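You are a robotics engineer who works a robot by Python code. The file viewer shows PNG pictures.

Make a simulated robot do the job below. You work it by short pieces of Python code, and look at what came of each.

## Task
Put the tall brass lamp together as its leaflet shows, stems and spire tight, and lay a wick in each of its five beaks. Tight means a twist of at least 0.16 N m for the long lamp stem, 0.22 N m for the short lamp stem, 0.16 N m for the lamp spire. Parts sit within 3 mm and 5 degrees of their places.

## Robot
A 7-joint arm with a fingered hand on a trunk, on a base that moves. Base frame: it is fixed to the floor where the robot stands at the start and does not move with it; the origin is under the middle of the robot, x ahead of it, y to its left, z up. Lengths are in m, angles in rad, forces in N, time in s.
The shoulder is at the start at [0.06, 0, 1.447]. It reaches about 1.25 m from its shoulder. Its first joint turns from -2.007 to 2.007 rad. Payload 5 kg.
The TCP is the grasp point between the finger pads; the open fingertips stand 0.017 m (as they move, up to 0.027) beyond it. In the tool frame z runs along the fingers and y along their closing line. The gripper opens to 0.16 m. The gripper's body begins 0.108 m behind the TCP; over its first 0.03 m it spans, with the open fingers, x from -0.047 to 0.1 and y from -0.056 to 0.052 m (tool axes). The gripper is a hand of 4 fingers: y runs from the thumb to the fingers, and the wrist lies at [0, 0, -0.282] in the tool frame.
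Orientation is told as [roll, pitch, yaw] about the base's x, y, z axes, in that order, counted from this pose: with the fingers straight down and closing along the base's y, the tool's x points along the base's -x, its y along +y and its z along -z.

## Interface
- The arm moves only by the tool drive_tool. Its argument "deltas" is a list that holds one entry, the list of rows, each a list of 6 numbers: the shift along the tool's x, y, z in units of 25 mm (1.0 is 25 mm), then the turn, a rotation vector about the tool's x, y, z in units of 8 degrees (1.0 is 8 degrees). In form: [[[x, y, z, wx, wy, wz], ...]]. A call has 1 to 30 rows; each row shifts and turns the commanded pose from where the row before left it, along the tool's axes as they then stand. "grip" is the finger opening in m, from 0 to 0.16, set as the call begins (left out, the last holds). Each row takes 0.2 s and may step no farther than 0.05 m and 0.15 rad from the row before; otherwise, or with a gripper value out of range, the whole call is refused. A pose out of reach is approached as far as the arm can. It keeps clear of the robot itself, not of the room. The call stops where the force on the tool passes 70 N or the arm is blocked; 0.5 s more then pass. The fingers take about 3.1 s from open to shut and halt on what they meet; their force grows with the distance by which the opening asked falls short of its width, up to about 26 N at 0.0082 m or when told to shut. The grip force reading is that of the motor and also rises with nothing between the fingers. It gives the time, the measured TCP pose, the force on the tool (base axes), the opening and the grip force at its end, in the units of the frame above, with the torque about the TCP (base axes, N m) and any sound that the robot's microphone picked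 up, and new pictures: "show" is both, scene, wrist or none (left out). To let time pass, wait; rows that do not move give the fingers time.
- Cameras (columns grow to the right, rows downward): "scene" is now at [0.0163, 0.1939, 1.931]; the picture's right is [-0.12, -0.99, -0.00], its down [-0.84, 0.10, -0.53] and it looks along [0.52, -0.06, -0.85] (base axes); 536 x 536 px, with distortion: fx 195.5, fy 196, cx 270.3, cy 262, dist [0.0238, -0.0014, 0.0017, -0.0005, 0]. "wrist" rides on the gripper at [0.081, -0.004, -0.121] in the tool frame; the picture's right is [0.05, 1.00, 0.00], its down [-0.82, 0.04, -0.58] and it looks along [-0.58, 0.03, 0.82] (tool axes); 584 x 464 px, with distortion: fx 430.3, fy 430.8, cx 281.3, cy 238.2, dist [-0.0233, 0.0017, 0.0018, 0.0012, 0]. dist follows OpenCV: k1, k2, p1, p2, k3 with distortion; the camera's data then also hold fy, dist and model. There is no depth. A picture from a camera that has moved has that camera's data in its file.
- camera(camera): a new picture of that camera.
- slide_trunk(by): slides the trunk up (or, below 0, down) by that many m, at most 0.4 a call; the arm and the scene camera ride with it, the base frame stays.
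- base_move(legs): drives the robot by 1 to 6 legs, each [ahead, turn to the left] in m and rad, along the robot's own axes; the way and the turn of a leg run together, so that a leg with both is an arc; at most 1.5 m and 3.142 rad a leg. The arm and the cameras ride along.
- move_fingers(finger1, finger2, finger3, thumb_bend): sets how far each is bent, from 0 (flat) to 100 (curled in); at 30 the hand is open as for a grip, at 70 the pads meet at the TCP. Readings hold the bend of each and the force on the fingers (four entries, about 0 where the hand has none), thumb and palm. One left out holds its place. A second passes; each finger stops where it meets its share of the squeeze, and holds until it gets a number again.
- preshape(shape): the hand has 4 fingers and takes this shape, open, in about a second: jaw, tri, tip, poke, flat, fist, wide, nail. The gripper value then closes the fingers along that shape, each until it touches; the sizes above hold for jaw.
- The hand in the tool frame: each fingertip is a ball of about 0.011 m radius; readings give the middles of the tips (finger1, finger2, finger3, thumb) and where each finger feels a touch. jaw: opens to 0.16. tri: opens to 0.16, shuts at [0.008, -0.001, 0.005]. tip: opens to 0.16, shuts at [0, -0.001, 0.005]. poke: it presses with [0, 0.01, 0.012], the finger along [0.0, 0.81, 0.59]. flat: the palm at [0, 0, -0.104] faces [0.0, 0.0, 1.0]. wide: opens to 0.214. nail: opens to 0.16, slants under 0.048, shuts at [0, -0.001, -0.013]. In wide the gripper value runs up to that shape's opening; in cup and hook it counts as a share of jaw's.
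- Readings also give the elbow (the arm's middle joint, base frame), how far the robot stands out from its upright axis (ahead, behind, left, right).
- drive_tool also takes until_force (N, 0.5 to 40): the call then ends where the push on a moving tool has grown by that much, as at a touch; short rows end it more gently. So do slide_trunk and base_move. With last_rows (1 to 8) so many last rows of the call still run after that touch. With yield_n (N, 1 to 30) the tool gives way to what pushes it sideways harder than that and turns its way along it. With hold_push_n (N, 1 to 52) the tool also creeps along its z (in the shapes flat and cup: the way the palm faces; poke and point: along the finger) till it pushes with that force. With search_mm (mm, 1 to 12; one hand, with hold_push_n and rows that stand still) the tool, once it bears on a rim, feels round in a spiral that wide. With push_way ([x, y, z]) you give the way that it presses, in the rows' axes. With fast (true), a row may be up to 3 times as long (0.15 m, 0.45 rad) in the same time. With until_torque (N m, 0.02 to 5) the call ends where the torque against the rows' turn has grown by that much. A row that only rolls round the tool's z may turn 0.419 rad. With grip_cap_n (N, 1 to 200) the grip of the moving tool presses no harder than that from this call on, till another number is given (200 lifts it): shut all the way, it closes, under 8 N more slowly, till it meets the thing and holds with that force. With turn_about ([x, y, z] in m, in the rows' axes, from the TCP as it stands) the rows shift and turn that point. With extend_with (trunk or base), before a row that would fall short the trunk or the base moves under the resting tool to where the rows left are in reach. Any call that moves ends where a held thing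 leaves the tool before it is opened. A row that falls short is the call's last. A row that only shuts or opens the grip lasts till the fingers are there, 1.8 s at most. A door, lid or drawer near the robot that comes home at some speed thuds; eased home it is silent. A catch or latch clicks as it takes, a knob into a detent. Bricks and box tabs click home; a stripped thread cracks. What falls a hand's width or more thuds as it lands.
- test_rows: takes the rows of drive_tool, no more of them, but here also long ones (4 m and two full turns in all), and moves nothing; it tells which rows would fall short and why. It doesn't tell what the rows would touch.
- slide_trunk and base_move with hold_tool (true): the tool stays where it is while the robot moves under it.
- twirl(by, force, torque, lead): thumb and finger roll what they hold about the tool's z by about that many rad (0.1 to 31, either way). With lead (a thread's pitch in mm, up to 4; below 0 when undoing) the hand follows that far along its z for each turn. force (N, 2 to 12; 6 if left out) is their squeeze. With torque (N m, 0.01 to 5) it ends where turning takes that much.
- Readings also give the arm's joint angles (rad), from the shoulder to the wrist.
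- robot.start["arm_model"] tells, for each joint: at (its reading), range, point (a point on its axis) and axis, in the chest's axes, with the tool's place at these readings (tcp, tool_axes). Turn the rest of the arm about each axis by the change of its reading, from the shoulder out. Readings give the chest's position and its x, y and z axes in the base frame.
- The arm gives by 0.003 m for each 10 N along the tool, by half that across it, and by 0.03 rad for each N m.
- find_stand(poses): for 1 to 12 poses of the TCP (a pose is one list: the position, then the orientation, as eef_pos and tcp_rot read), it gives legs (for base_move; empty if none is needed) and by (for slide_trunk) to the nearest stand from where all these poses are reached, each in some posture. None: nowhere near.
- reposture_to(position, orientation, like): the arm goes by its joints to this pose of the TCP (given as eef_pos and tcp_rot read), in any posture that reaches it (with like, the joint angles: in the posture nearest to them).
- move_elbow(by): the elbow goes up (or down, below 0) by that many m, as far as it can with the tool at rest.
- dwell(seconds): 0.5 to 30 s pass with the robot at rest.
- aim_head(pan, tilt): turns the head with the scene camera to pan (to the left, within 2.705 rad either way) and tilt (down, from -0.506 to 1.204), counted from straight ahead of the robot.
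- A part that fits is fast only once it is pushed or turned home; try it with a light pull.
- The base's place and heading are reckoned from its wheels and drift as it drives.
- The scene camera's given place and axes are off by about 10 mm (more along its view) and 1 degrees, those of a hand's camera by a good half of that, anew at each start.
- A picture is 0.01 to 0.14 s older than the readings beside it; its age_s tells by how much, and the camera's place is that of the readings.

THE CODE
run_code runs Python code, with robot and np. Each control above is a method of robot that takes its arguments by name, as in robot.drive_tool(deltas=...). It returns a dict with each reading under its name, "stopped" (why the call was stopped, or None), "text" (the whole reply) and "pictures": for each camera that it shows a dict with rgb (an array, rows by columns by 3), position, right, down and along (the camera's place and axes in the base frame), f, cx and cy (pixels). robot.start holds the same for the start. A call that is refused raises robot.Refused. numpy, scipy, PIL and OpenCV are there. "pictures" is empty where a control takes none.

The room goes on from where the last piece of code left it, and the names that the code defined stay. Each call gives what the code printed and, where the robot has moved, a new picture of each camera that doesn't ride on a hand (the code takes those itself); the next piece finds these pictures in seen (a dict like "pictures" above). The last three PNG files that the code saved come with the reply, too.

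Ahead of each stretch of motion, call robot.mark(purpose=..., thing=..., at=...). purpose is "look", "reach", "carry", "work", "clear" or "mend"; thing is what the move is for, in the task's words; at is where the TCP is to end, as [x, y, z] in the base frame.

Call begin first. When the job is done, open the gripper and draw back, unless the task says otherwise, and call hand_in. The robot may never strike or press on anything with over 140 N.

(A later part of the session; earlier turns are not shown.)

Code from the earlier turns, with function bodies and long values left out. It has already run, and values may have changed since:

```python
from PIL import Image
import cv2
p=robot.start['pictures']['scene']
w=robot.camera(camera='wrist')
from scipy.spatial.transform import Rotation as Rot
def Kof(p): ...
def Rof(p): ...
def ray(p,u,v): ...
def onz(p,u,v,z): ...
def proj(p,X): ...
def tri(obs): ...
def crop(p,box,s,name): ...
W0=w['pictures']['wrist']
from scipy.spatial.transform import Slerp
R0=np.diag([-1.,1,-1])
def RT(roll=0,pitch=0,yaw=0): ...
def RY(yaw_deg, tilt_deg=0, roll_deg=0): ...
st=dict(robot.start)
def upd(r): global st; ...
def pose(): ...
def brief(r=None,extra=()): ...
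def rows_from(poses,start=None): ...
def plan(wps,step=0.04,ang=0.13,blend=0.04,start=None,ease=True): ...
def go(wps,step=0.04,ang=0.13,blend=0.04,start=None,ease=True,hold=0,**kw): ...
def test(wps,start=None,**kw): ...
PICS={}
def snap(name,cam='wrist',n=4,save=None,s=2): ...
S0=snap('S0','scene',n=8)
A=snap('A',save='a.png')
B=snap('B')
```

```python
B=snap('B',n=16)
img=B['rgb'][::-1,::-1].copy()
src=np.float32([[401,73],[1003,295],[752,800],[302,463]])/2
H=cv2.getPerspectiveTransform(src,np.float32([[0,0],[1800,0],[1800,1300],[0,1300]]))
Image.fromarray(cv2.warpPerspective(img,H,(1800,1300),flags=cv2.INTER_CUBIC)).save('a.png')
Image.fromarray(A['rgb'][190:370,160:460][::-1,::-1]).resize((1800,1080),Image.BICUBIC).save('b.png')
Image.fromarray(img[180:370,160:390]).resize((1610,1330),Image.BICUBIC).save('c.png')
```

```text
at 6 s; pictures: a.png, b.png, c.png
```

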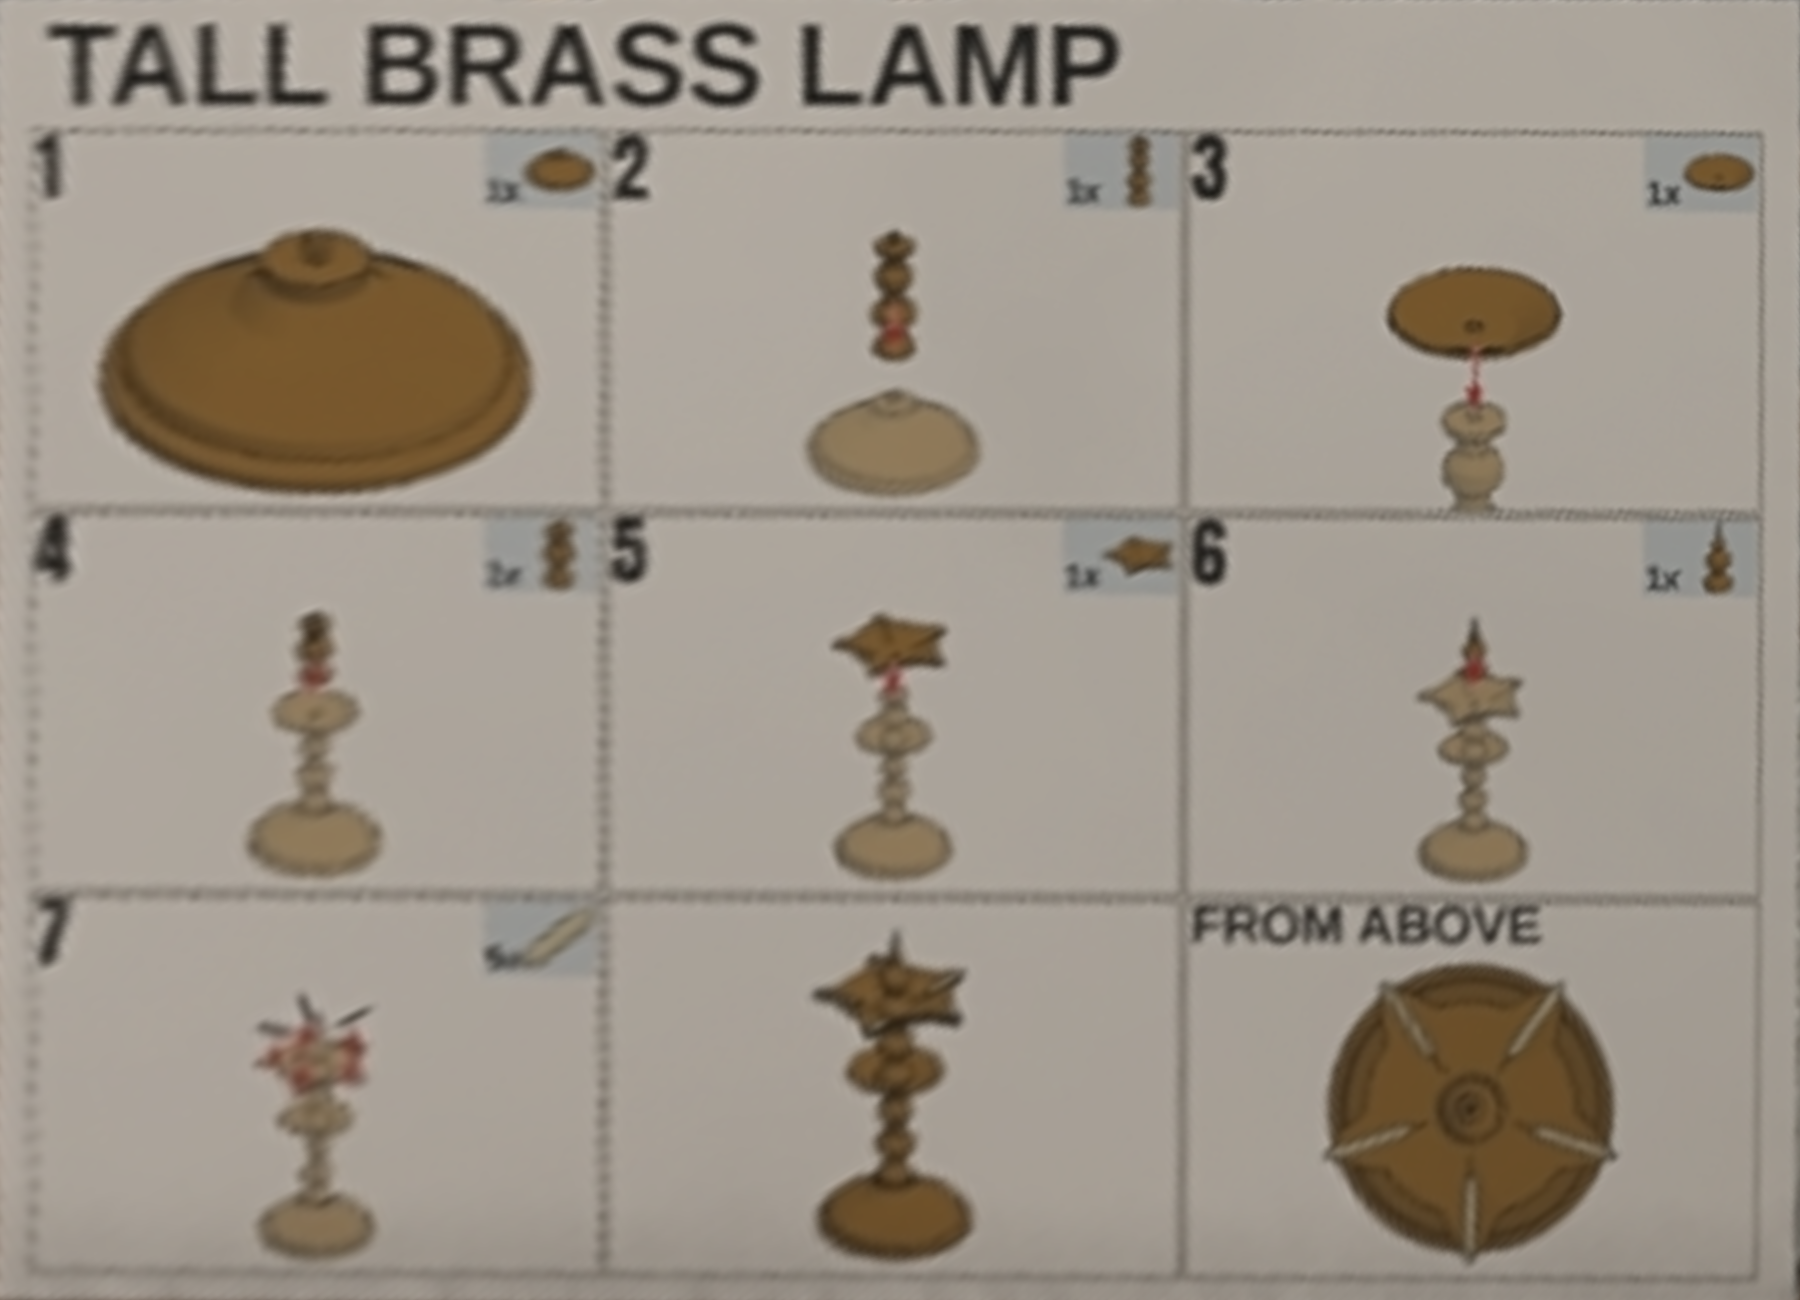

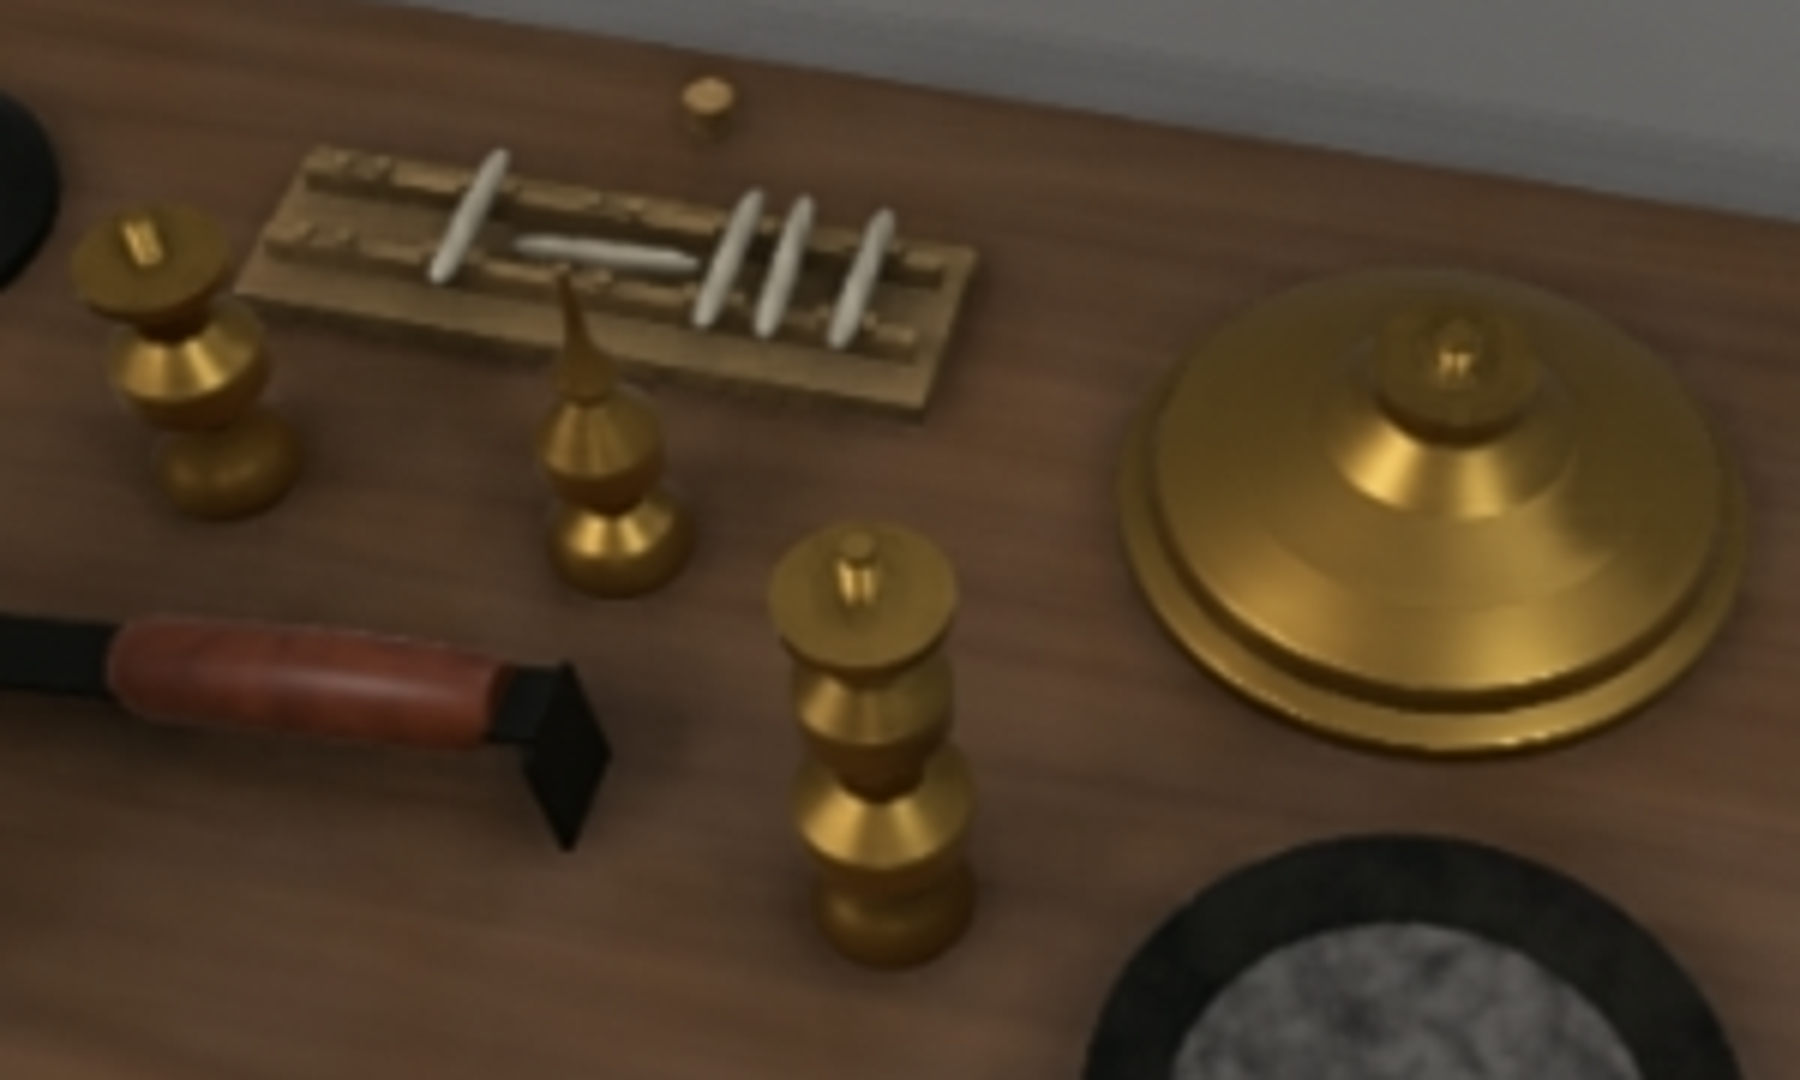

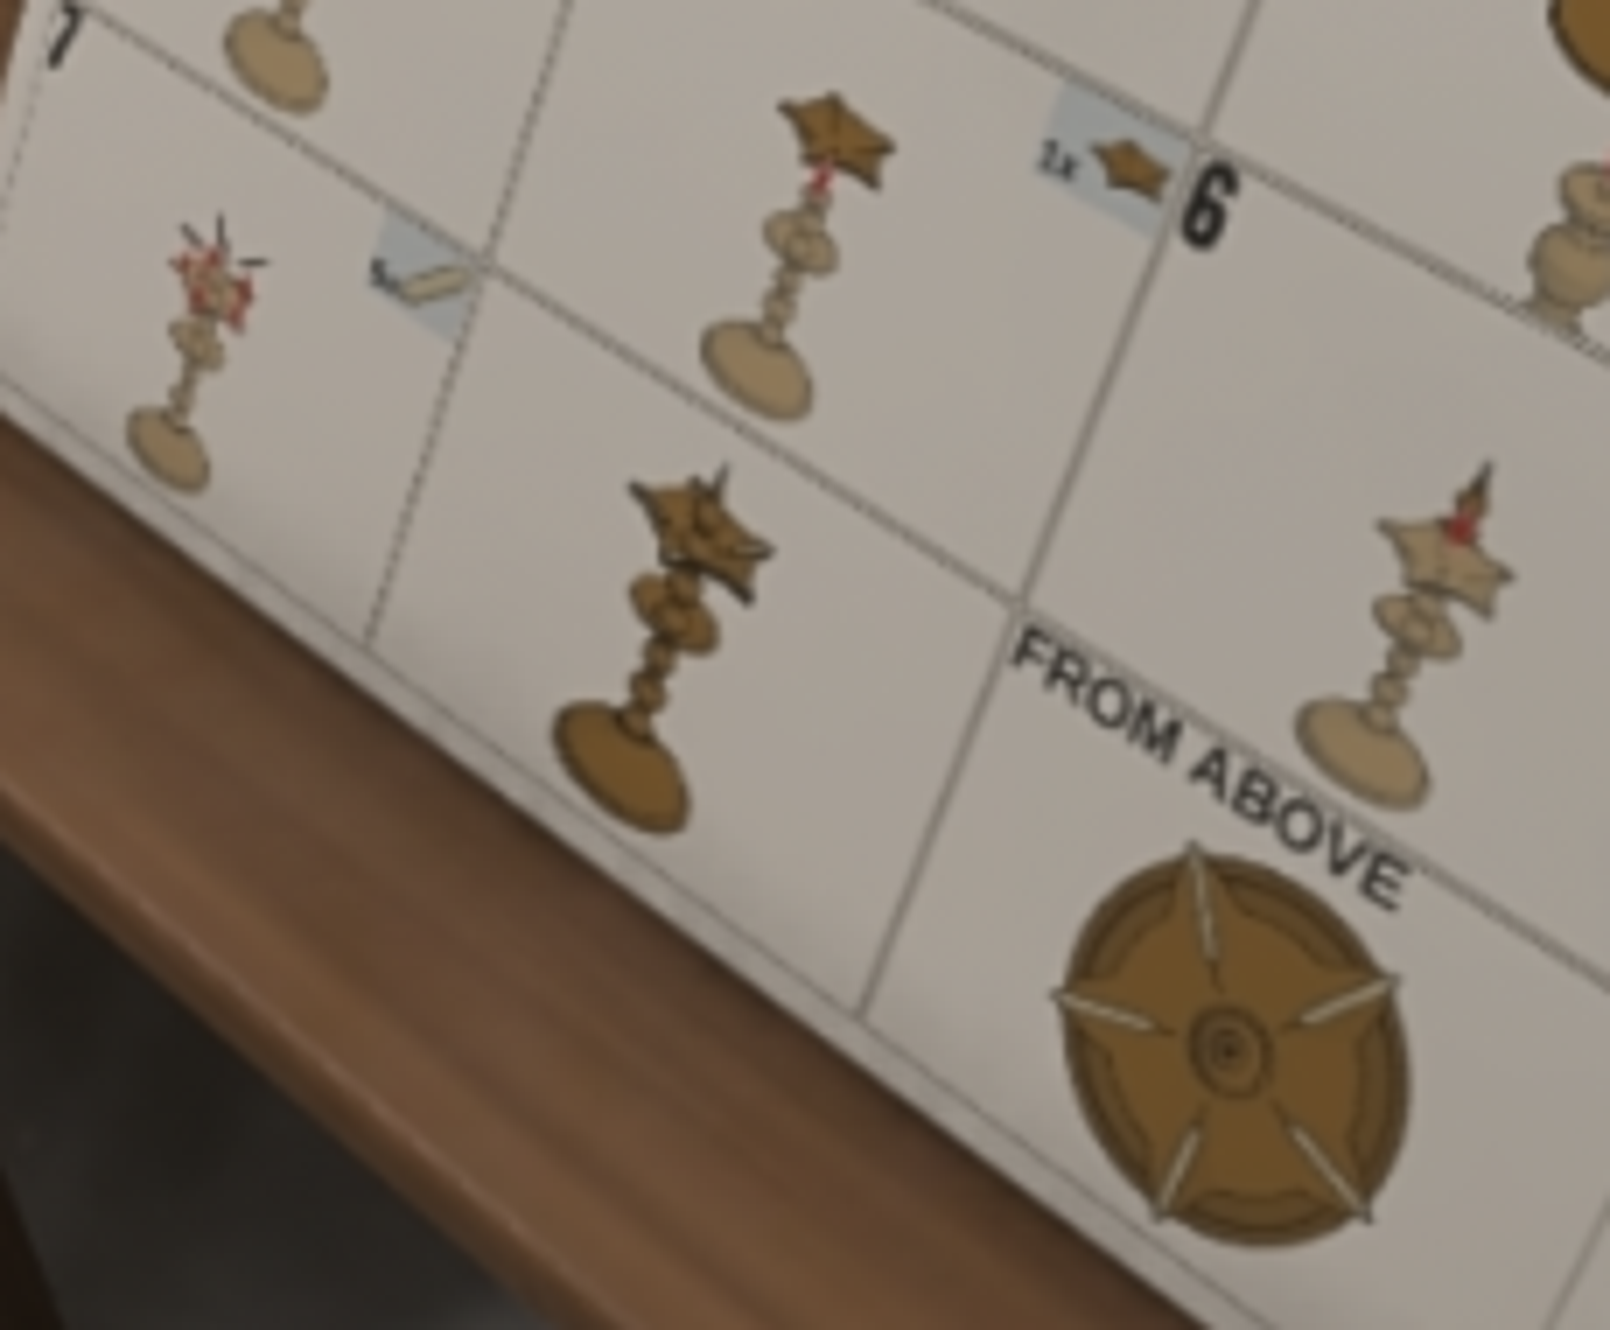

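```python
a2=lambda X,Y:(A,X/2-.5,Y/2-.5)
b2=lambda X,Y:(B,583.5-X/2,463.5-Y/2)
a6=lambda X,Y:(A,459.5-X/6,369.5-Y/6)
for n,o in dict(hole=[a2(937,225),b2(1024,882)],t1=[a2(1000,338),b2(967,742)],t2=[a2(1095,183),b2(887,857)],t3=[a2(852,345),b2(1127,795)],
   standcorner=[a2(1035,466),b2(902,597)],corner=[a2(271,657),(W0,395,329)],bstud=[a2(988,706),b2(962,396)]).items(): print(n,tri(o))
print('floor/wall',onz(*a2(0,210),0),onz(*a2(286,267),0),onz(W0,0,67,0),onz(W0,350,141,0),onz(W0,460,164,0))
zt=0.772
print('table back',onz(*a2(271,657),zt),onz(*a2(1000,770),zt),'right',onz(*a2(305,0),zt))
for n,(X,Y) in dict(base=(1432,505),long=(893,905),short=(228,462),spire=(620,540),rackNL=(235,293),rackNR=(923,408),rackFR=(977,250),resin=(708,120)).items(): print(n,onz(*a6(X,Y),zt))
print('drip',onz(*a2(586,91),zt),'ash',onz(*a2(450,356),zt),'coal',onz(*a2(616,298),zt+.01))
```

```text
hole (array([0.5147, 0.2852, 0.7589]), [0.003454837397186157, 0.0034548373971860723])
t1 (array([0.5714, 0.333 , 0.7738]), [0.0044690692647209864, 0.004469069264720985])
t2 (array([0.4833, 0.353 , 0.7739]), [0.0036603773341909755, 0.003660377334191047])
t3 (array([0.5802, 0.2492, 0.777 ]), [0.003198186172551023, 0.0031981861725511305])
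standcorner (array([0.6674, 0.3958, 0.7592]), [0.0036088612650164342, 0.0036088612650162356])
corner (array([ 0.8876, -0.1283,  0.751 ]), [0.0007577621170425776, 0.0007577621170427267])
bstud (array([0.8532, 0.4115, 0.7998]), [0.0029915770807464113, 0.002991577080746291])
floor/wall [ 0.8028 -0.7169  0.    ] [ 0.8716 -0.3131  0.    ] [ 0.7516 -1.0455  0.    ] [ 0.9143 -0.0905  0.    ] [0.9686 0.2496 0.    ]
table back [ 0.8634 -0.1189  0.772 ] [0.9694 0.4742 0.772 ] right [ 0.4246 -0.041   0.772 ]
base [0.7715 0.0127 0.772 ]
long [0.6564 0.1267 0.772 ]
short [0.7702 0.2924 0.772 ]
spire [0.7513 0.1975 0.772 ]
rackNL [0.8254 0.304  0.772 ]
rackNR [0.7957 0.1321 0.772 ]
rackFR [0.8499 0.1232 0.772 ]
resin [0.8946 0.1963 0.772 ]
drip [0.4579 0.0911 0.772 ] ash [0.6051 0.0218 0.772 ] coal [0.5601 0.114  0.782 ]
at 6 s; pictures: none, as the robot has not moved
```

```python
from scipy.optimize import least_squares
W0['tcp']=(np.array(robot.start['eef_pos']),RT(*robot.start['tcp_rot']))
S0['scene']=True
cal=np.zeros(12)
def C(p,c=None):
    c=cal if c is None else c
    d=c[6:12] if p['f']<300 else c[:6]
    R=Rof(p); R2=R@Rot.from_rotvec(d[3:]).as_matrix()
    q=dict(p); q['position']=np.array(p['position'])+R@d[:3]; q['right'],q['down'],q['along']=R2.T
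    return q
s12=lambda X,Y:(S0,215+X/12-.5,235+Y/12-.5)
s7=lambda X,Y:(S0,120+X/7-.5,210+Y/7-.5)
OBS=dict(hole=[a2(937,225),b2(1024,882)],t1=[a2(1000,338),b2(967,742),s12(315,622)],t2=[a2(1095,183),b2(887,857),s12(287,797)],t3=[a2(852,345),b2(1127,795),s12(478,596)],
 t4=[a2(813,199),s12(575,725)],t5=[a2(977,81),s12(445,862)],
 standcorner=[a2(1035,466),b2(902,597),s12(206,505)],corner=[a2(271,657),(W0,394.5,329),s12(1044,110)],bstud=[a2(988,706),b2(962,396),s12(156,192)],
 drip=[a2(586,91),s12(803,786)],coal=[a2(616,299),s12(728,600)],resin=[a6(708,96),s12(520,120)],
 lTL=[b2(401,73),s7(192,350)],lTR=[b2(1003,295),s7(718,357)],lBR=[b2(752,800),s7(752,657)],lBL=[b2(302,463),s7(285,645)],l2TR=[b2(869,52),s7(545,112)],
 rackNR=[a6(923,408),s12(648,250)],rackFR=[a6(977,250),s12(648,172)])
ONT=['standcorner','corner','lBR','lBL']
def BA(OBS,verbose=True,extra=None):
    global cal,PT,zt
    names=list(OBS); X0=np.array([tri([(C(p),u,v) for p,u,v in OBS[n]])[0] for n in names])
    def res(x):
        c=x[:12]; z=x[12]; X=x[13:].reshape(-1,3); out=[]; cache={}
        for n,Xi in zip(names,X):
            for p,u,v in OBS[n]:
                if id(p) not in cache: cache[id(p)]=C(p,c)
                out+=list((proj(cache[id(p)],Xi)[0]-(u,v))/(0.4 if p['f']<300 else 0.7))
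            if n in ONT: out.append((Xi[2]-z)/0.002)
        out+=list(c[:3]/[.004,.004,.006])+list(c[3:6]/.007)+list(c[6:9]/[.008,.008,.012])+list(c[9:]/.012)
        if extra: out+=list(extra(c,z,dict(zip(names,X))))
        return np.array(out)
    s=least_squares(res,np.concatenate([cal,[zt],X0.ravel()]),loss='soft_l1',f_scale=2,x_scale=0.01)
    cal=s.x[:12]; zt=s.x[12]; PT=dict(zip(names,s.x[13:].reshape(-1,3)))
    cov=np.linalg.inv(s.jac.T@s.jac); print('cal',cal,'zt',zt); print('sd',np.sqrt(np.diag(cov))[:13])
    if verbose:
        for n in names: print(n,PT[n],[np.round(proj(C(p),PT[n])[0]-(u,v),1).tolist() for p,u,v in OBS[n]])
BA(OBS)
fl=np.array([onz(C(p),u,v,0) for p,u,v in [a2(0,210),a2(286,267),(W0,0,67),(W0,350,141),(W0,460,164)]]); k=np.polyfit(fl[:,1],fl[:,0],1); print('baseboard',k)
def onwall(p,u,v,off):
    o,d=ray(C(p),u,v); n=np.array([1,-k[0],0]); return o+d*((k[1]+off)-n@o)/(n@d)
for off in (0,0.012,0.025):
    j=onwall(S0,252.9,191.7,off); print(off,j,'front',onz(C(S0),250.9,199.3,j[2]),onz(C(S0),300,200.3,j[2]),'frame',onz(C(S0),300,182,j[2]))
print('base',onz(C(A),*a6(1432,505)[1:],zt+.004))
```

```text
cal [-0.0051  0.0019  0.0092 -0.0067 -0.0004 -0.0054 -0.0026 -0.0029  0.0112  0.0075 -0.0097  0.0096] zt 0.7491801715771383
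sd [0.0034 0.0037 0.0059 0.0056 0.0047 0.003  0.0061 0.0069 0.0057 0.0056 0.0055 0.0044 0.007 ]
hole [0.5289 0.2832 0.7489] [[0.0, 0.0], [0.0, -0.0]]
t1 [0.5862 0.3321 0.7644] [[-0.2, -0.5], [-0.0, 1.1], [0.5, 1.0]]
t2 [0.4967 0.3519 0.7635] [[-0.0, -0.2], [0.1, 0.1], [0.2, -0.1]]
t3 [0.5952 0.2471 0.7678] [[-0.0, 0.3], [-0.0, -0.2], [-0.2, 0.1]]
t4 [0.508  0.2011 0.7849] [[-0.0, -0.0], [-0.0, -0.1]]
t5 [0.4527 0.2751 0.762 ] [[-0.0, -0.1], [-0.1, -0.2]]
standcorner [0.6829 0.396  0.7499] [[-0.1, -0.1], [0.1, -0.1], [-0.2, -0.2]]
corner [ 0.8976 -0.1328  0.748 ] [[-0.3, -0.4], [0.3, 0.3], [-0.1, -0.3]]
bstud [0.8705 0.4128 0.7926] [[0.0, 0.4], [0.1, -0.3], [0.1, 0.1]]
drip [0.4699 0.0857 0.7568] [[0.0, 0.0], [0.1, 0.0]]
coal [0.579  0.1103 0.7582] [[0.0, 0.1], [0.1, 0.2]]
resin [0.9171 0.1945 0.7659] [[-0.0, 0.0], [-0.0, 0.0]]
lTL [0.7023 0.8118 1.0165] [[0.1, -0.0], [0.1, -0.1]]
lTR [0.6452 0.4022 1.0087] [[0.0, 0.0], [0.0, 0.0]]
lBR [0.496  0.4265 0.7493] [[0.1, -0.0], [0.1, -0.1]]
lBL [0.5646 0.8444 0.7495] [[0.1, -0.3], [-0.1, -0.3]]
l2TR [0.9194 0.5562 1.0185] [[-0.2, -0.1], [-0.3, 0.0]]
rackNR [0.8115 0.1284 0.7624] [[-0.1, 0.1], [-0.2, 0.2]]
rackFR [0.8748 0.1204 0.755 ] [[-0.1, 0.0], [-0.1, 0.1]]
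baseboard [0.1638 0.9409]
0 [0.9718 0.1891 1.1896] front [0.9091 0.205  1.1896] [ 0.8635 -0.0631  1.1896] frame [ 1.0202 -0.0953  1.1896]
0.012 [0.9838 0.189  1.1803] front [0.9203 0.2051 1.1803] [ 0.8741 -0.0664  1.1803] frame [ 1.0328 -0.099   1.1803]
0.025 [0.9968 0.1889 1.1702] front [0.9325 0.2053 1.1702] [ 0.8856 -0.07    1.1702] frame [ 1.0464 -0.103   1.1702]
base [0.7959 0.006  0.7532]
at 6 s; pictures: none, as the robot has not moved
```

```python
pl=onz(C(A),*a6(893,905)[1:],zt+.003); print(pl)
o,d=ray(C(A),*a6(863,596)[1:]); t=((pl-o)[:2]@d[:2])/(d[:2]@d[:2]); print('long top',o+t*d)
robot.mark(purpose='reach',thing='long lamp stem',at=[0.675,0.124,0.865])
r=upd(robot.preshape(shape='tip')); print(r['text'])
go([((0.61,0.19,0.99),RY(-15))],grip=0.075)
print(st['fingertips'],st['bend'])
Cc=snap('C',save='a.png')
```

```text
[0.6763 0.1234 0.7522]
long top [0.6762 0.1236 0.8542]
time_s: 6.7
eef_pos: [0.3357, 0.442, 1.1209]
tcp_rot: [0.0, -0.213, 0.486]
ft_force: [-0.3, 0.3, 0.2]
ft_torque: [0.01, -0.05, -0.01]
width: 0.1601
finger_force: 0.1
shape: tip
bend: [3.0, 30.0, 3.0, 26.0]
finger forces: [0.1, 0.0, 0.1, 0.0, 0.1, 0.0]
fingertips: [[0.0297, 0.1216, -0.0117], [0.0002, 0.0905, 0.0064], [-0.0299, 0.122, -0.0122], [0.0, -0.0924, 0.004]]
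joint angles: [-1.271, 0.614, -0.22, 2.302, 0.054, 0.061, -1.009]
elbow: [0.1633, 0.3053, 1.8315]
trunk travel left (down, up): [-0.802, 0.188]
robot x, y, heading: [-0.0014, 0.0033, -0.001]
stands out: [0.4, 0.31, 0.579, 0.35]
chest position: [-0.0003, -0.0002, 1.447]
chest axes: [[1.0, 0.0, 0.0], [0.0, 1.0, -0.0003], [0.0, 0.0003, 1.0]]
head pan, tilt: [-0.12, 1.014]
stopped None | time_s 9.5 | eef_pos [0.6128, 0.1886, 0.9906] | tcp_rot [0.0, 0.006, -0.259] | ft_force [-0.5, -0.1, 0.0] | ft_torque [0.04, 0.02, -0.03] | width 0.0754 | finger_force 0.0 | joint angles [-0.356, 0.941, -0.033, 1.95, 0.12, 0.257, -1.091] | 
[[0.03, 0.1251, -0.0153], [0.0, 0.0478, 0.0052], [-0.03, 0.125, -0.0148], [-0.0001, -0.0505, 0.0037]] [2.0, 51.0, 2.0, 51.0]
at 10 s; pictures: scene, a.png
```

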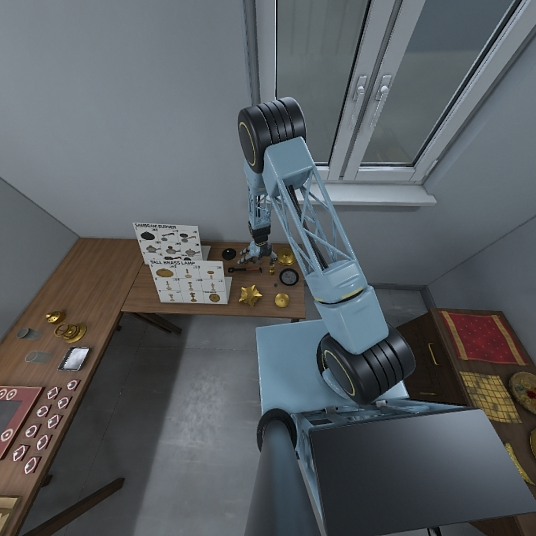

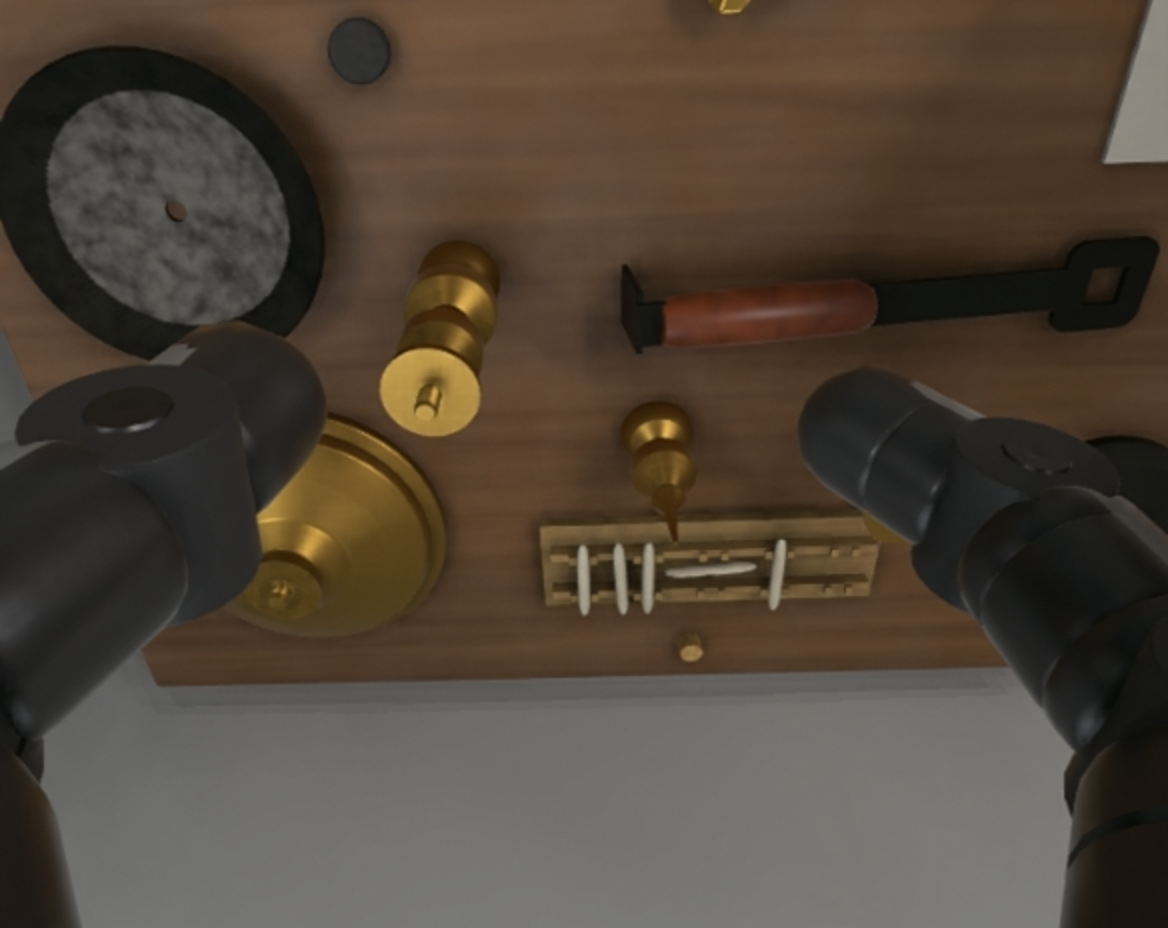

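```python
c2=lambda X,Y:(Cc,X/2-.5,Y/2-.5)
OBS['coal'].append(c2(359,51)); OBS['corner'].append(c2(158,686)); OBS['standcorner'].append(c2(1102,163)); OBS['resin'].append(c2(691,652))
OBS['rackNR'].append(c2(540,527)); OBS['rackFR'].append(c2(545,605))
OBS['longtop']=[a6(863,595),c2(430.5,392)]; OBS['longstud']=[a6(860,548),c2(425.5,410)]
OBS['ashhole']=[a2(450.5,356),c2(176.5,211)]; OBS['spiretip']=[a6(563,270),c2(676,542)]
BA(OBS)
go([((PT['longtop'][0],PT['longtop'][1],0.915),RY(60))])
D=snap('D',save='a.png')
```

```text
cal [-0.0008  0.0035  0.014   0.0093  0.0026 -0.0087 -0.0073 -0.0031  0.0211  0.0013 -0.0104  0.0045] zt 0.7398020021980078
sd [0.0024 0.0036 0.0052 0.0033 0.0032 0.0023 0.0063 0.0067 0.0053 0.005  0.0048 0.0037 0.0066]
hole [0.5234 0.2868 0.7464] [[-0.0, -0.0], [-0.0, 0.0]]
t1 [0.5805 0.3359 0.7605] [[-0.2, -0.5], [-0.0, 1.2], [0.5, 0.9]]
t2 [0.4914 0.3552 0.7608] [[-0.0, -0.3], [0.1, 0.3], [0.3, -0.2]]
t3 [0.5898 0.2513 0.7643] [[0.1, 0.3], [0.0, -0.3], [-0.1, 0.0]]
t4 [0.5044 0.2059 0.7798] [[-0.0, -0.1], [-0.1, -0.1]]
t5 [0.4482 0.2792 0.759 ] [[-0.1, -0.1], [-0.2, -0.2]]
standcorner [0.6783 0.4001 0.7417] [[-1.5, 0.0], [0.4, -0.1], [-0.1, -0.3], [0.4, -0.2]]
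corner [ 0.8945 -0.126   0.7373] [[-0.3, -0.3], [0.4, 0.4], [0.0, -0.2], [-0.1, -0.0]]
bstud [0.8639 0.4177 0.7837] [[0.0, 0.4], [0.2, -0.3], [0.2, 0.2]]
drip [0.4665 0.0904 0.7517] [[0.1, 0.0], [0.1, 0.1]]
coal [0.5789 0.116  0.7441] [[-0.2, 0.2], [-0.1, 0.2], [0.1, -0.1]]
resin [0.9144 0.2017 0.7523] [[0.1, -0.4], [-0.1, 0.1], [-0.0, 0.4]]
lTL [0.6974 0.8159 1.0057] [[0.1, -0.0], [0.1, -0.1]]
lTR [0.6399 0.4078 1.0033] [[-0.1, -0.1], [-0.3, -0.0]]
lBR [0.4929 0.4299 0.74  ] [[0.2, -0.0], [0.3, -0.2]]
lBL [0.5578 0.8472 0.74  ] [[0.1, -0.2], [-0.1, -0.2]]
l2TR [0.9151 0.5625 1.0068] [[-0.2, -0.1], [-0.3, 0.0]]
rackNR [0.8127 0.1353 0.7471] [[-0.1, -0.0], [-0.3, 0.1], [-0.1, 0.0]]
rackFR [0.8664 0.1266 0.7479] [[0.0, -0.2], [0.1, 0.3], [0.1, 0.3]]
longtop [0.6753 0.1296 0.8449] [[0.1, -0.1], [-0.0, 0.1]]
longstud [0.6752 0.1296 0.8575] [[0.3, -0.5], [-0.1, 0.3]]
ashhole [0.6218 0.0201 0.7425] [[-0.0, 0.1], [0.0, -0.0]]
spiretip [0.769  0.2031 0.8298] [[0.2, -0.4], [-0.1, 0.3]]
stopped None | time_s 12.4 | eef_pos [0.6763, 0.1288, 0.9149] | tcp_rot [-0.002, 0.002, 1.043] | ft_force [0.5, 0.1, -0.2] | ft_torque [0.03, -0.03, 0.0] | width 0.0752 | finger_force 0.1 | joint angles [-0.077, 1.122, 0.166, 1.766, -0.545, 0.297, -1.941] |
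at 12 s; pictures: scene, a.png
```

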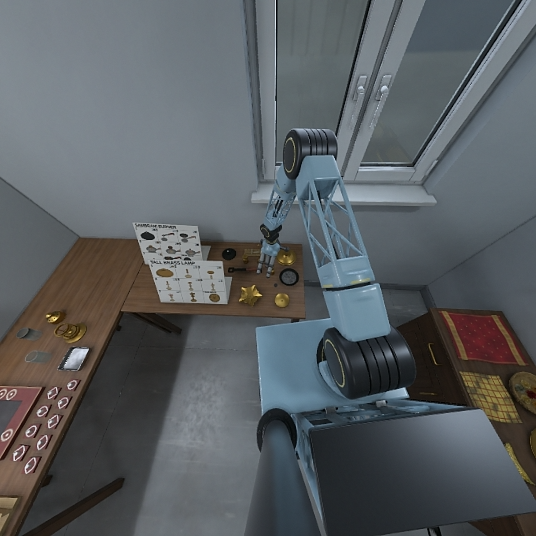

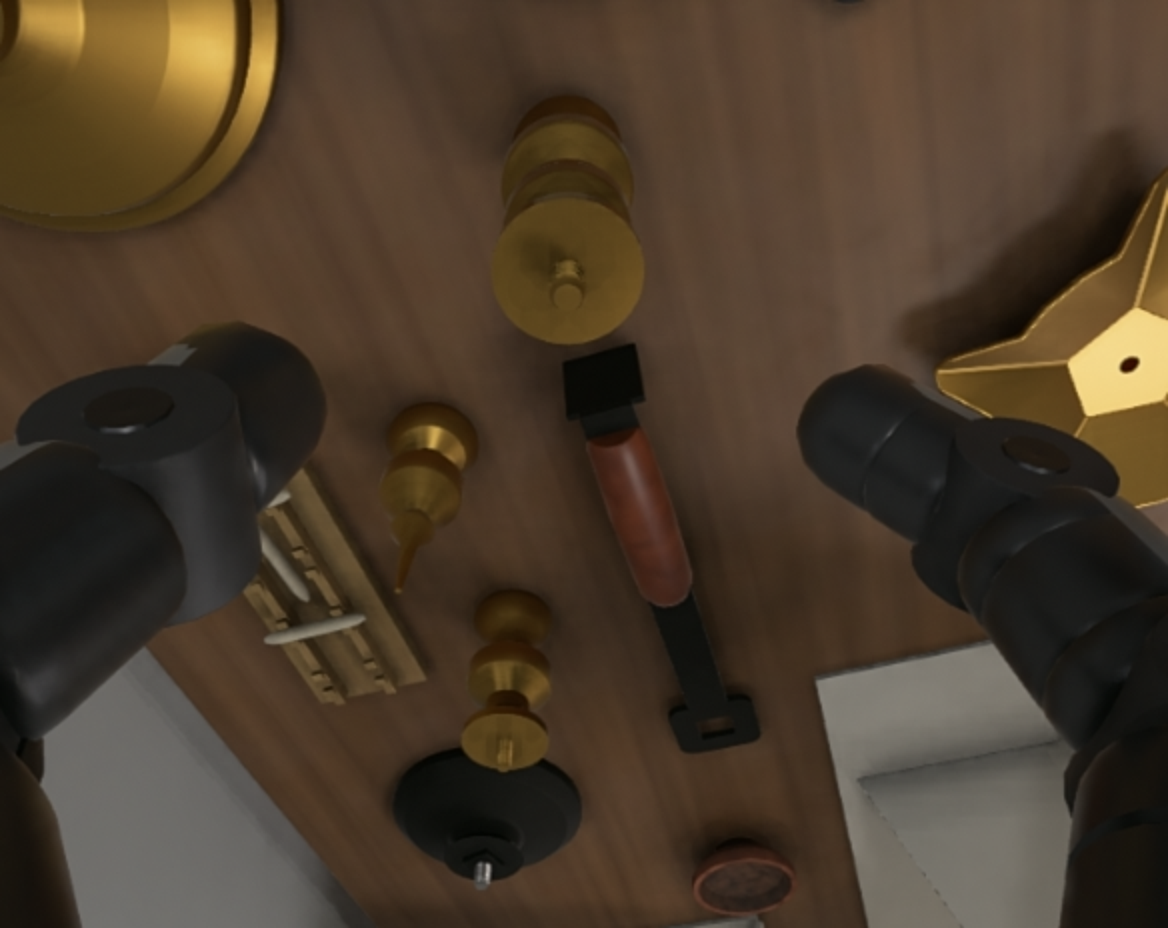

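```python
for n,p in PICS.items():
    if p['f']>300:
        t,R=p['tcp']; print(n,R.T@(p['position']-t),R.T@p['along'],R.T@p['right'])
print(st['fingertips'])
def zoomgrid(items,name,half=20,s=10,cols=4):
    tiles=[]
    for it in items:
        p,u,v=it[:3]; 
        M=np.array([[s,0,half*s-u*s],[0,s,half*s-v*s]],float)
        t=cv2.warpAffine(p['rgb'],M,(2*half*s,2*half*s),flags=cv2.INTER_CUBIC)
        t=np.clip((t/255.)**0.7*280,0,255).astype(np.uint8)
        c=half*s
        for a,b in (((c-14,c),(c-4,c)),((c+4,c),(c+14,c)),((c,c-14),(c,c-4)),((c,c+4),(c,c+14))): cv2.line(t,a,b,(0,255,255),1)
        if len(it)>3: cv2.putText(t,it[3],(5,20),0,0.6,(255,255,255),1)
        tiles.append(t)
    while len(tiles)%cols: tiles.append(np.zeros_like(tiles[0]))
    Image.fromarray(np.vstack([np.hstack(tiles[i:i+cols]) for i in range(0,len(tiles),cols)])).save(name)
d2=lambda X,Y:(D,X/2-.5,Y/2-.5)
OBS['hole'].append(d2(1130,364)); OBS['standcorner'].append(d2(815,677)); OBS['longstud'].append(d2(567.5,295)); OBS['spiretip'].append(d2(399,591)); OBS['bstud'].append(d2(482,884))
OBS['rackNL']=[a6(235,293),d2(426,681)]
BA(OBS)
zoomgrid([o+(n,) for n in ('hole','standcorner','longstud','spiretip','bstud') for o in OBS[n] if o[0]['f']>300],'a.png',half=16,s=10,cols=4)
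```

```text
A [ 0.0804 -0.0029 -0.1221] [-0.5774  0.0291  0.8159] [0.0508 0.9987 0.0003]
B [ 0.0815 -0.0056 -0.1211] [-0.5786  0.029   0.8151] [0.0504 0.9987 0.0003]
C [ 0.0798 -0.0038 -0.1204] [-0.5773  0.0308  0.816 ] [ 0.0507  0.9987 -0.0018]
D [ 0.0808 -0.0038 -0.1205] [-0.5758  0.0293  0.817 ] [0.0538 0.9986 0.0021]
[[0.03, 0.1251, -0.0153], [-0.0003, 0.0477, 0.0066], [-0.03, 0.125, -0.0148], [0.0, -0.0502, 0.0039]]
cal [-0.0002  0.0038  0.0151  0.0074  0.0019 -0.0084 -0.0073 -0.0031  0.0195  0.0024 -0.0108  0.0057] zt 0.7394410828259388
sd [0.0007 0.0024 0.0036 0.0018 0.0016 0.0017 0.0061 0.0066 0.005  0.005  0.0045 0.0032 0.0051]
hole [0.5257 0.2876 0.7442] [[-0.4, -0.1], [0.1, -0.1], [0.0, 0.3]]
t1 [0.5828 0.3369 0.7591] [[-0.2, -0.5], [-0.0, 1.2], [0.5, 0.9]]
t2 [0.4935 0.3563 0.7593] [[-0.0, -0.3], [0.1, 0.3], [0.3, -0.2]]
t3 [0.592  0.2521 0.763 ] [[0.0, 0.3], [0.0, -0.3], [-0.1, 0.0]]
t4 [0.5063 0.2066 0.7786] [[-0.0, -0.1], [-0.1, -0.2]]
t5 [0.4502 0.2802 0.7573] [[-0.1, -0.1], [-0.2, -0.2]]
standcorner [0.6799 0.4005 0.7408] [[-1.6, -0.4], [-0.0, -0.7], [0.0, -0.2], [0.5, -0.5], [-0.6, 0.8]]
corner [ 0.896  -0.1259  0.7376] [[-0.4, -0.4], [0.4, 0.4], [-0.0, -0.1], [0.0, 0.0]]
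bstud [0.8687 0.4192 0.7843] [[0.2, 2.0], [-0.1, 1.0], [0.1, -0.1], [0.7, -1.9]]
drip [0.4685 0.0909 0.7498] [[0.0, 0.0], [0.1, 0.0]]
coal [0.5804 0.1164 0.7444] [[-0.2, 0.2], [-0.0, 0.2], [0.1, -0.1]]
resin [0.9152 0.2017 0.7533] [[0.1, -0.5], [-0.0, 0.2], [0.0, 0.5]]
lTL [0.7    0.8182 1.0057] [[0.1, -0.0], [0.1, -0.1]]
lTR [0.6422 0.4088 1.0028] [[-0.1, -0.1], [-0.3, -0.0]]
lBR [0.4945 0.4311 0.7396] [[0.2, -0.0], [0.2, -0.2]]
lBL [0.56   0.8493 0.7396] [[0.1, -0.2], [-0.0, -0.2]]
l2TR [0.9181 0.5638 1.0069] [[-0.2, -0.1], [-0.4, 0.1]]
rackNR [0.8135 0.1355 0.7481] [[-0.0, -0.1], [-0.3, 0.1], [-0.1, 0.1]]
rackFR [0.8672 0.1268 0.7489] [[0.0, -0.3], [0.1, 0.4], [0.1, 0.4]]
longtop [0.6764 0.13   0.8453] [[0.1, -0.2], [-0.0, 0.1]]
longstud [0.6761 0.13   0.8582] [[0.4, -0.5], [-0.1, 0.4], [0.0, -0.1]]
ashhole [0.6231 0.0206 0.7429] [[-0.0, 0.0], [0.0, -0.0]]
spiretip [0.7703 0.2032 0.8299] [[0.1, -0.6], [-0.0, 0.3], [0.0, 0.1]]
rackNL [0.8404 0.3107 0.7506] [[0.2, 0.5], [0.1, -0.3]]
at 12 s; pictures: a.png
```

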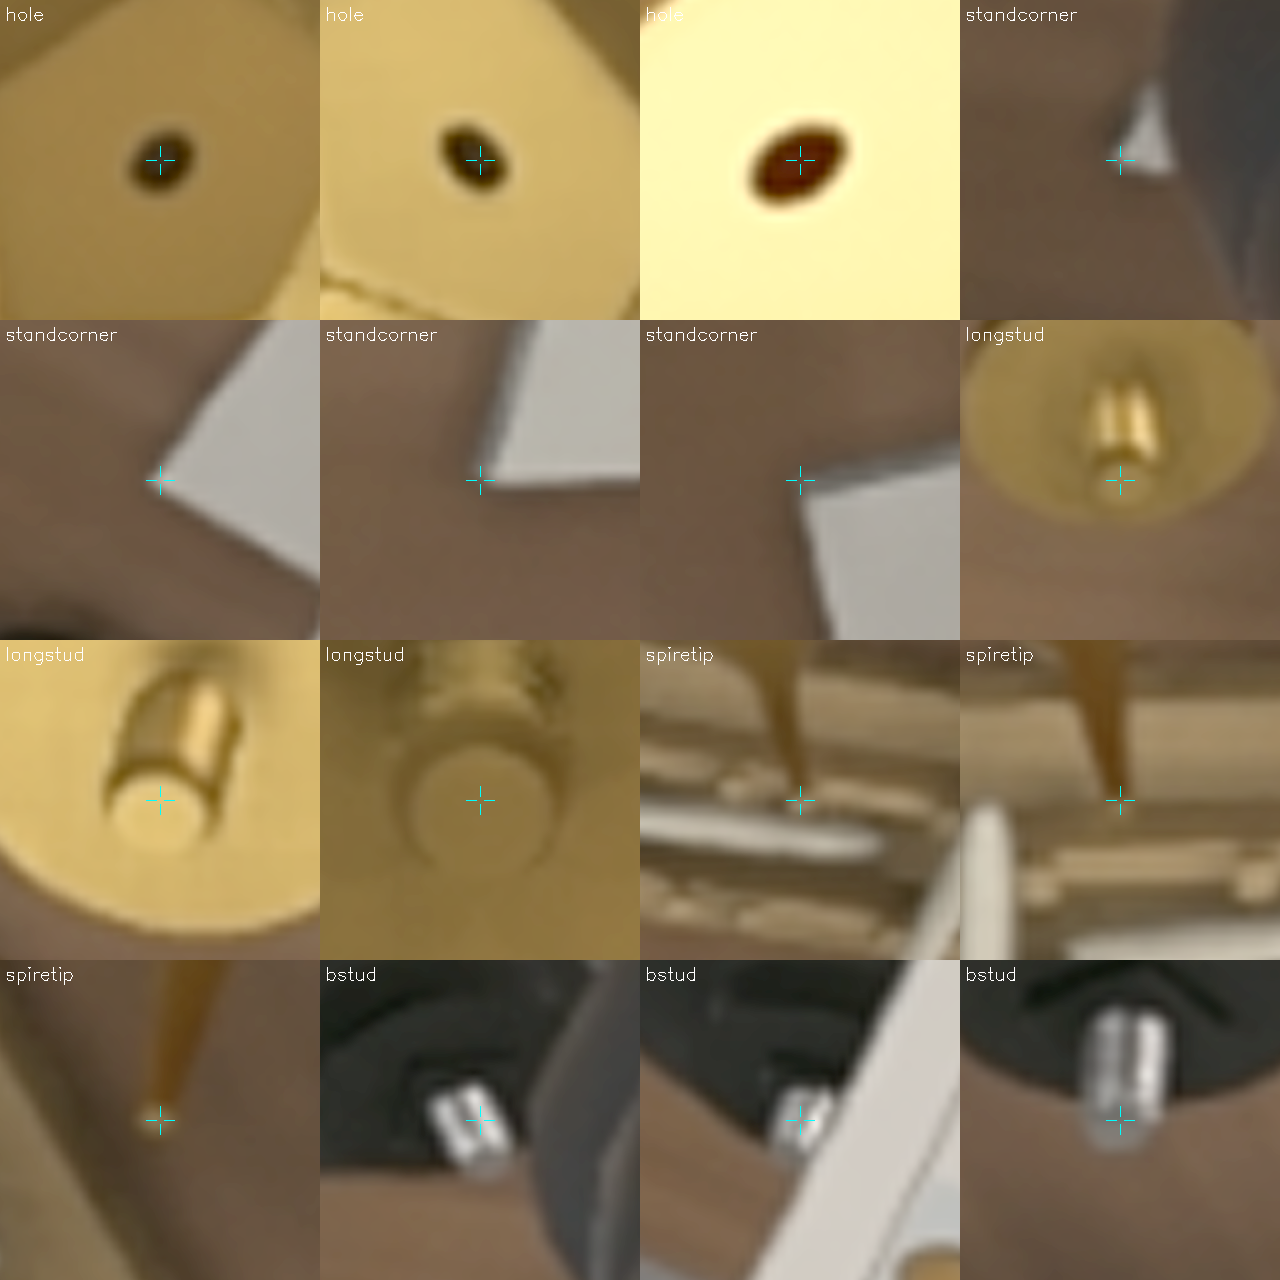

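```python
from scipy.ndimage import map_coordinates, gaussian_filter
def edge_snap(p,pts,nrm,w=3,minc=2.0):
    img=gaussian_filter(p['rgb'].astype(float),(0.6,0.6,0)); out=[]
    ts=np.arange(-w,w+.01,0.25)
    for q,n in zip(pts,nrm):
        if not(w<q[0]<img.shape[1]-w-1 and w<q[1]<img.shape[0]-w-1): continue
        L=q[None]+ts[:,None]*n[None]
        pr=np.stack([map_coordinates(img[...,c],[L[:,1],L[:,0]],order=3,prefilter=False) for c in range(3)],1)
        g=np.linalg.norm(np.gradient(pr,0.25,axis=0),axis=1); i=np.argmax(g)
        if 0<i<len(ts)-1 and g[i]>minc:
            dd=0.5*(g[i-1]-g[i+1])/(g[i-1]-2*g[i]+g[i+1]); out.append(q+(ts[i]+0.25*dd)*n)
    return np.array(out)
def rays(p,uv):
    x=cv2.undistortPoints(np.array(uv,float).reshape(-1,1,2),Kof(p),np.array(p['dist'],float))[:,0]
    d=np.c_[x,np.ones(len(x))]@Rof(p).T; return d/np.linalg.norm(d,axis=1)[:,None]
def tip_edge(p,c,r,a0,a1):
    a=np.radians(np.linspace(a0,a1,25)); n=np.c_[np.cos(a),np.sin(a)]
    return edge_snap(p,np.array(c)+r*n,n,w=6)
eT=tip_edge(D,(122,201),40,-75,35); eF=tip_edge(D,(434,217),35,135,285)
vis=cv2.resize(D['rgb'],None,fx=3,fy=3,interpolation=cv2.INTER_CUBIC)
for q in np.vstack([eT,eF]): cv2.circle(vis,(int(q[0]*3+1),int(q[1]*3+1)),1,(0,255,0),-1)
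tp,R=D['tcp']; tips=np.array(st['fingertips'])
for e,i in ((eT,3),(eF,1)):
    d=rays(D,e); a=np.linalg.lstsq(d,np.ones(len(d)),rcond=None)[0]; ca=1/np.linalg.norm(a); ax=a*ca; dist=0.011/np.sqrt(1-ca**2)
    print('seen (nominal cam)',R.T@(D['position']+ax*dist-tp),'dist',dist,'reading',tips[i],'res px',np.std(np.arccos(d@ax))*430)
    for pp,col in ((D,(255,0,0)),(C(D),(0,255,255))):
        q=proj(pp,tp+R@tips[i])[0]; cv2.circle(vis,(int(q[0]*3),int(q[1]*3)),int(3*430*0.011/np.linalg.norm(tp+R@tips[i]-pp['position'])),col,1)
Image.fromarray(vis).save('a.png')
```

```text
seen (nominal cam) [ 0.0185 -0.0447 -0.0191] dist 0.1259045166877446 reading [ 0.     -0.0502  0.0039] res px 0.1841451283434103
seen (nominal cam) [ 0.0078  0.0501 -0.    ] dist 0.15088772184812127 reading [-0.0003  0.0477  0.0066] res px 0.4943540013679821
at 12 s; pictures: a.png
```

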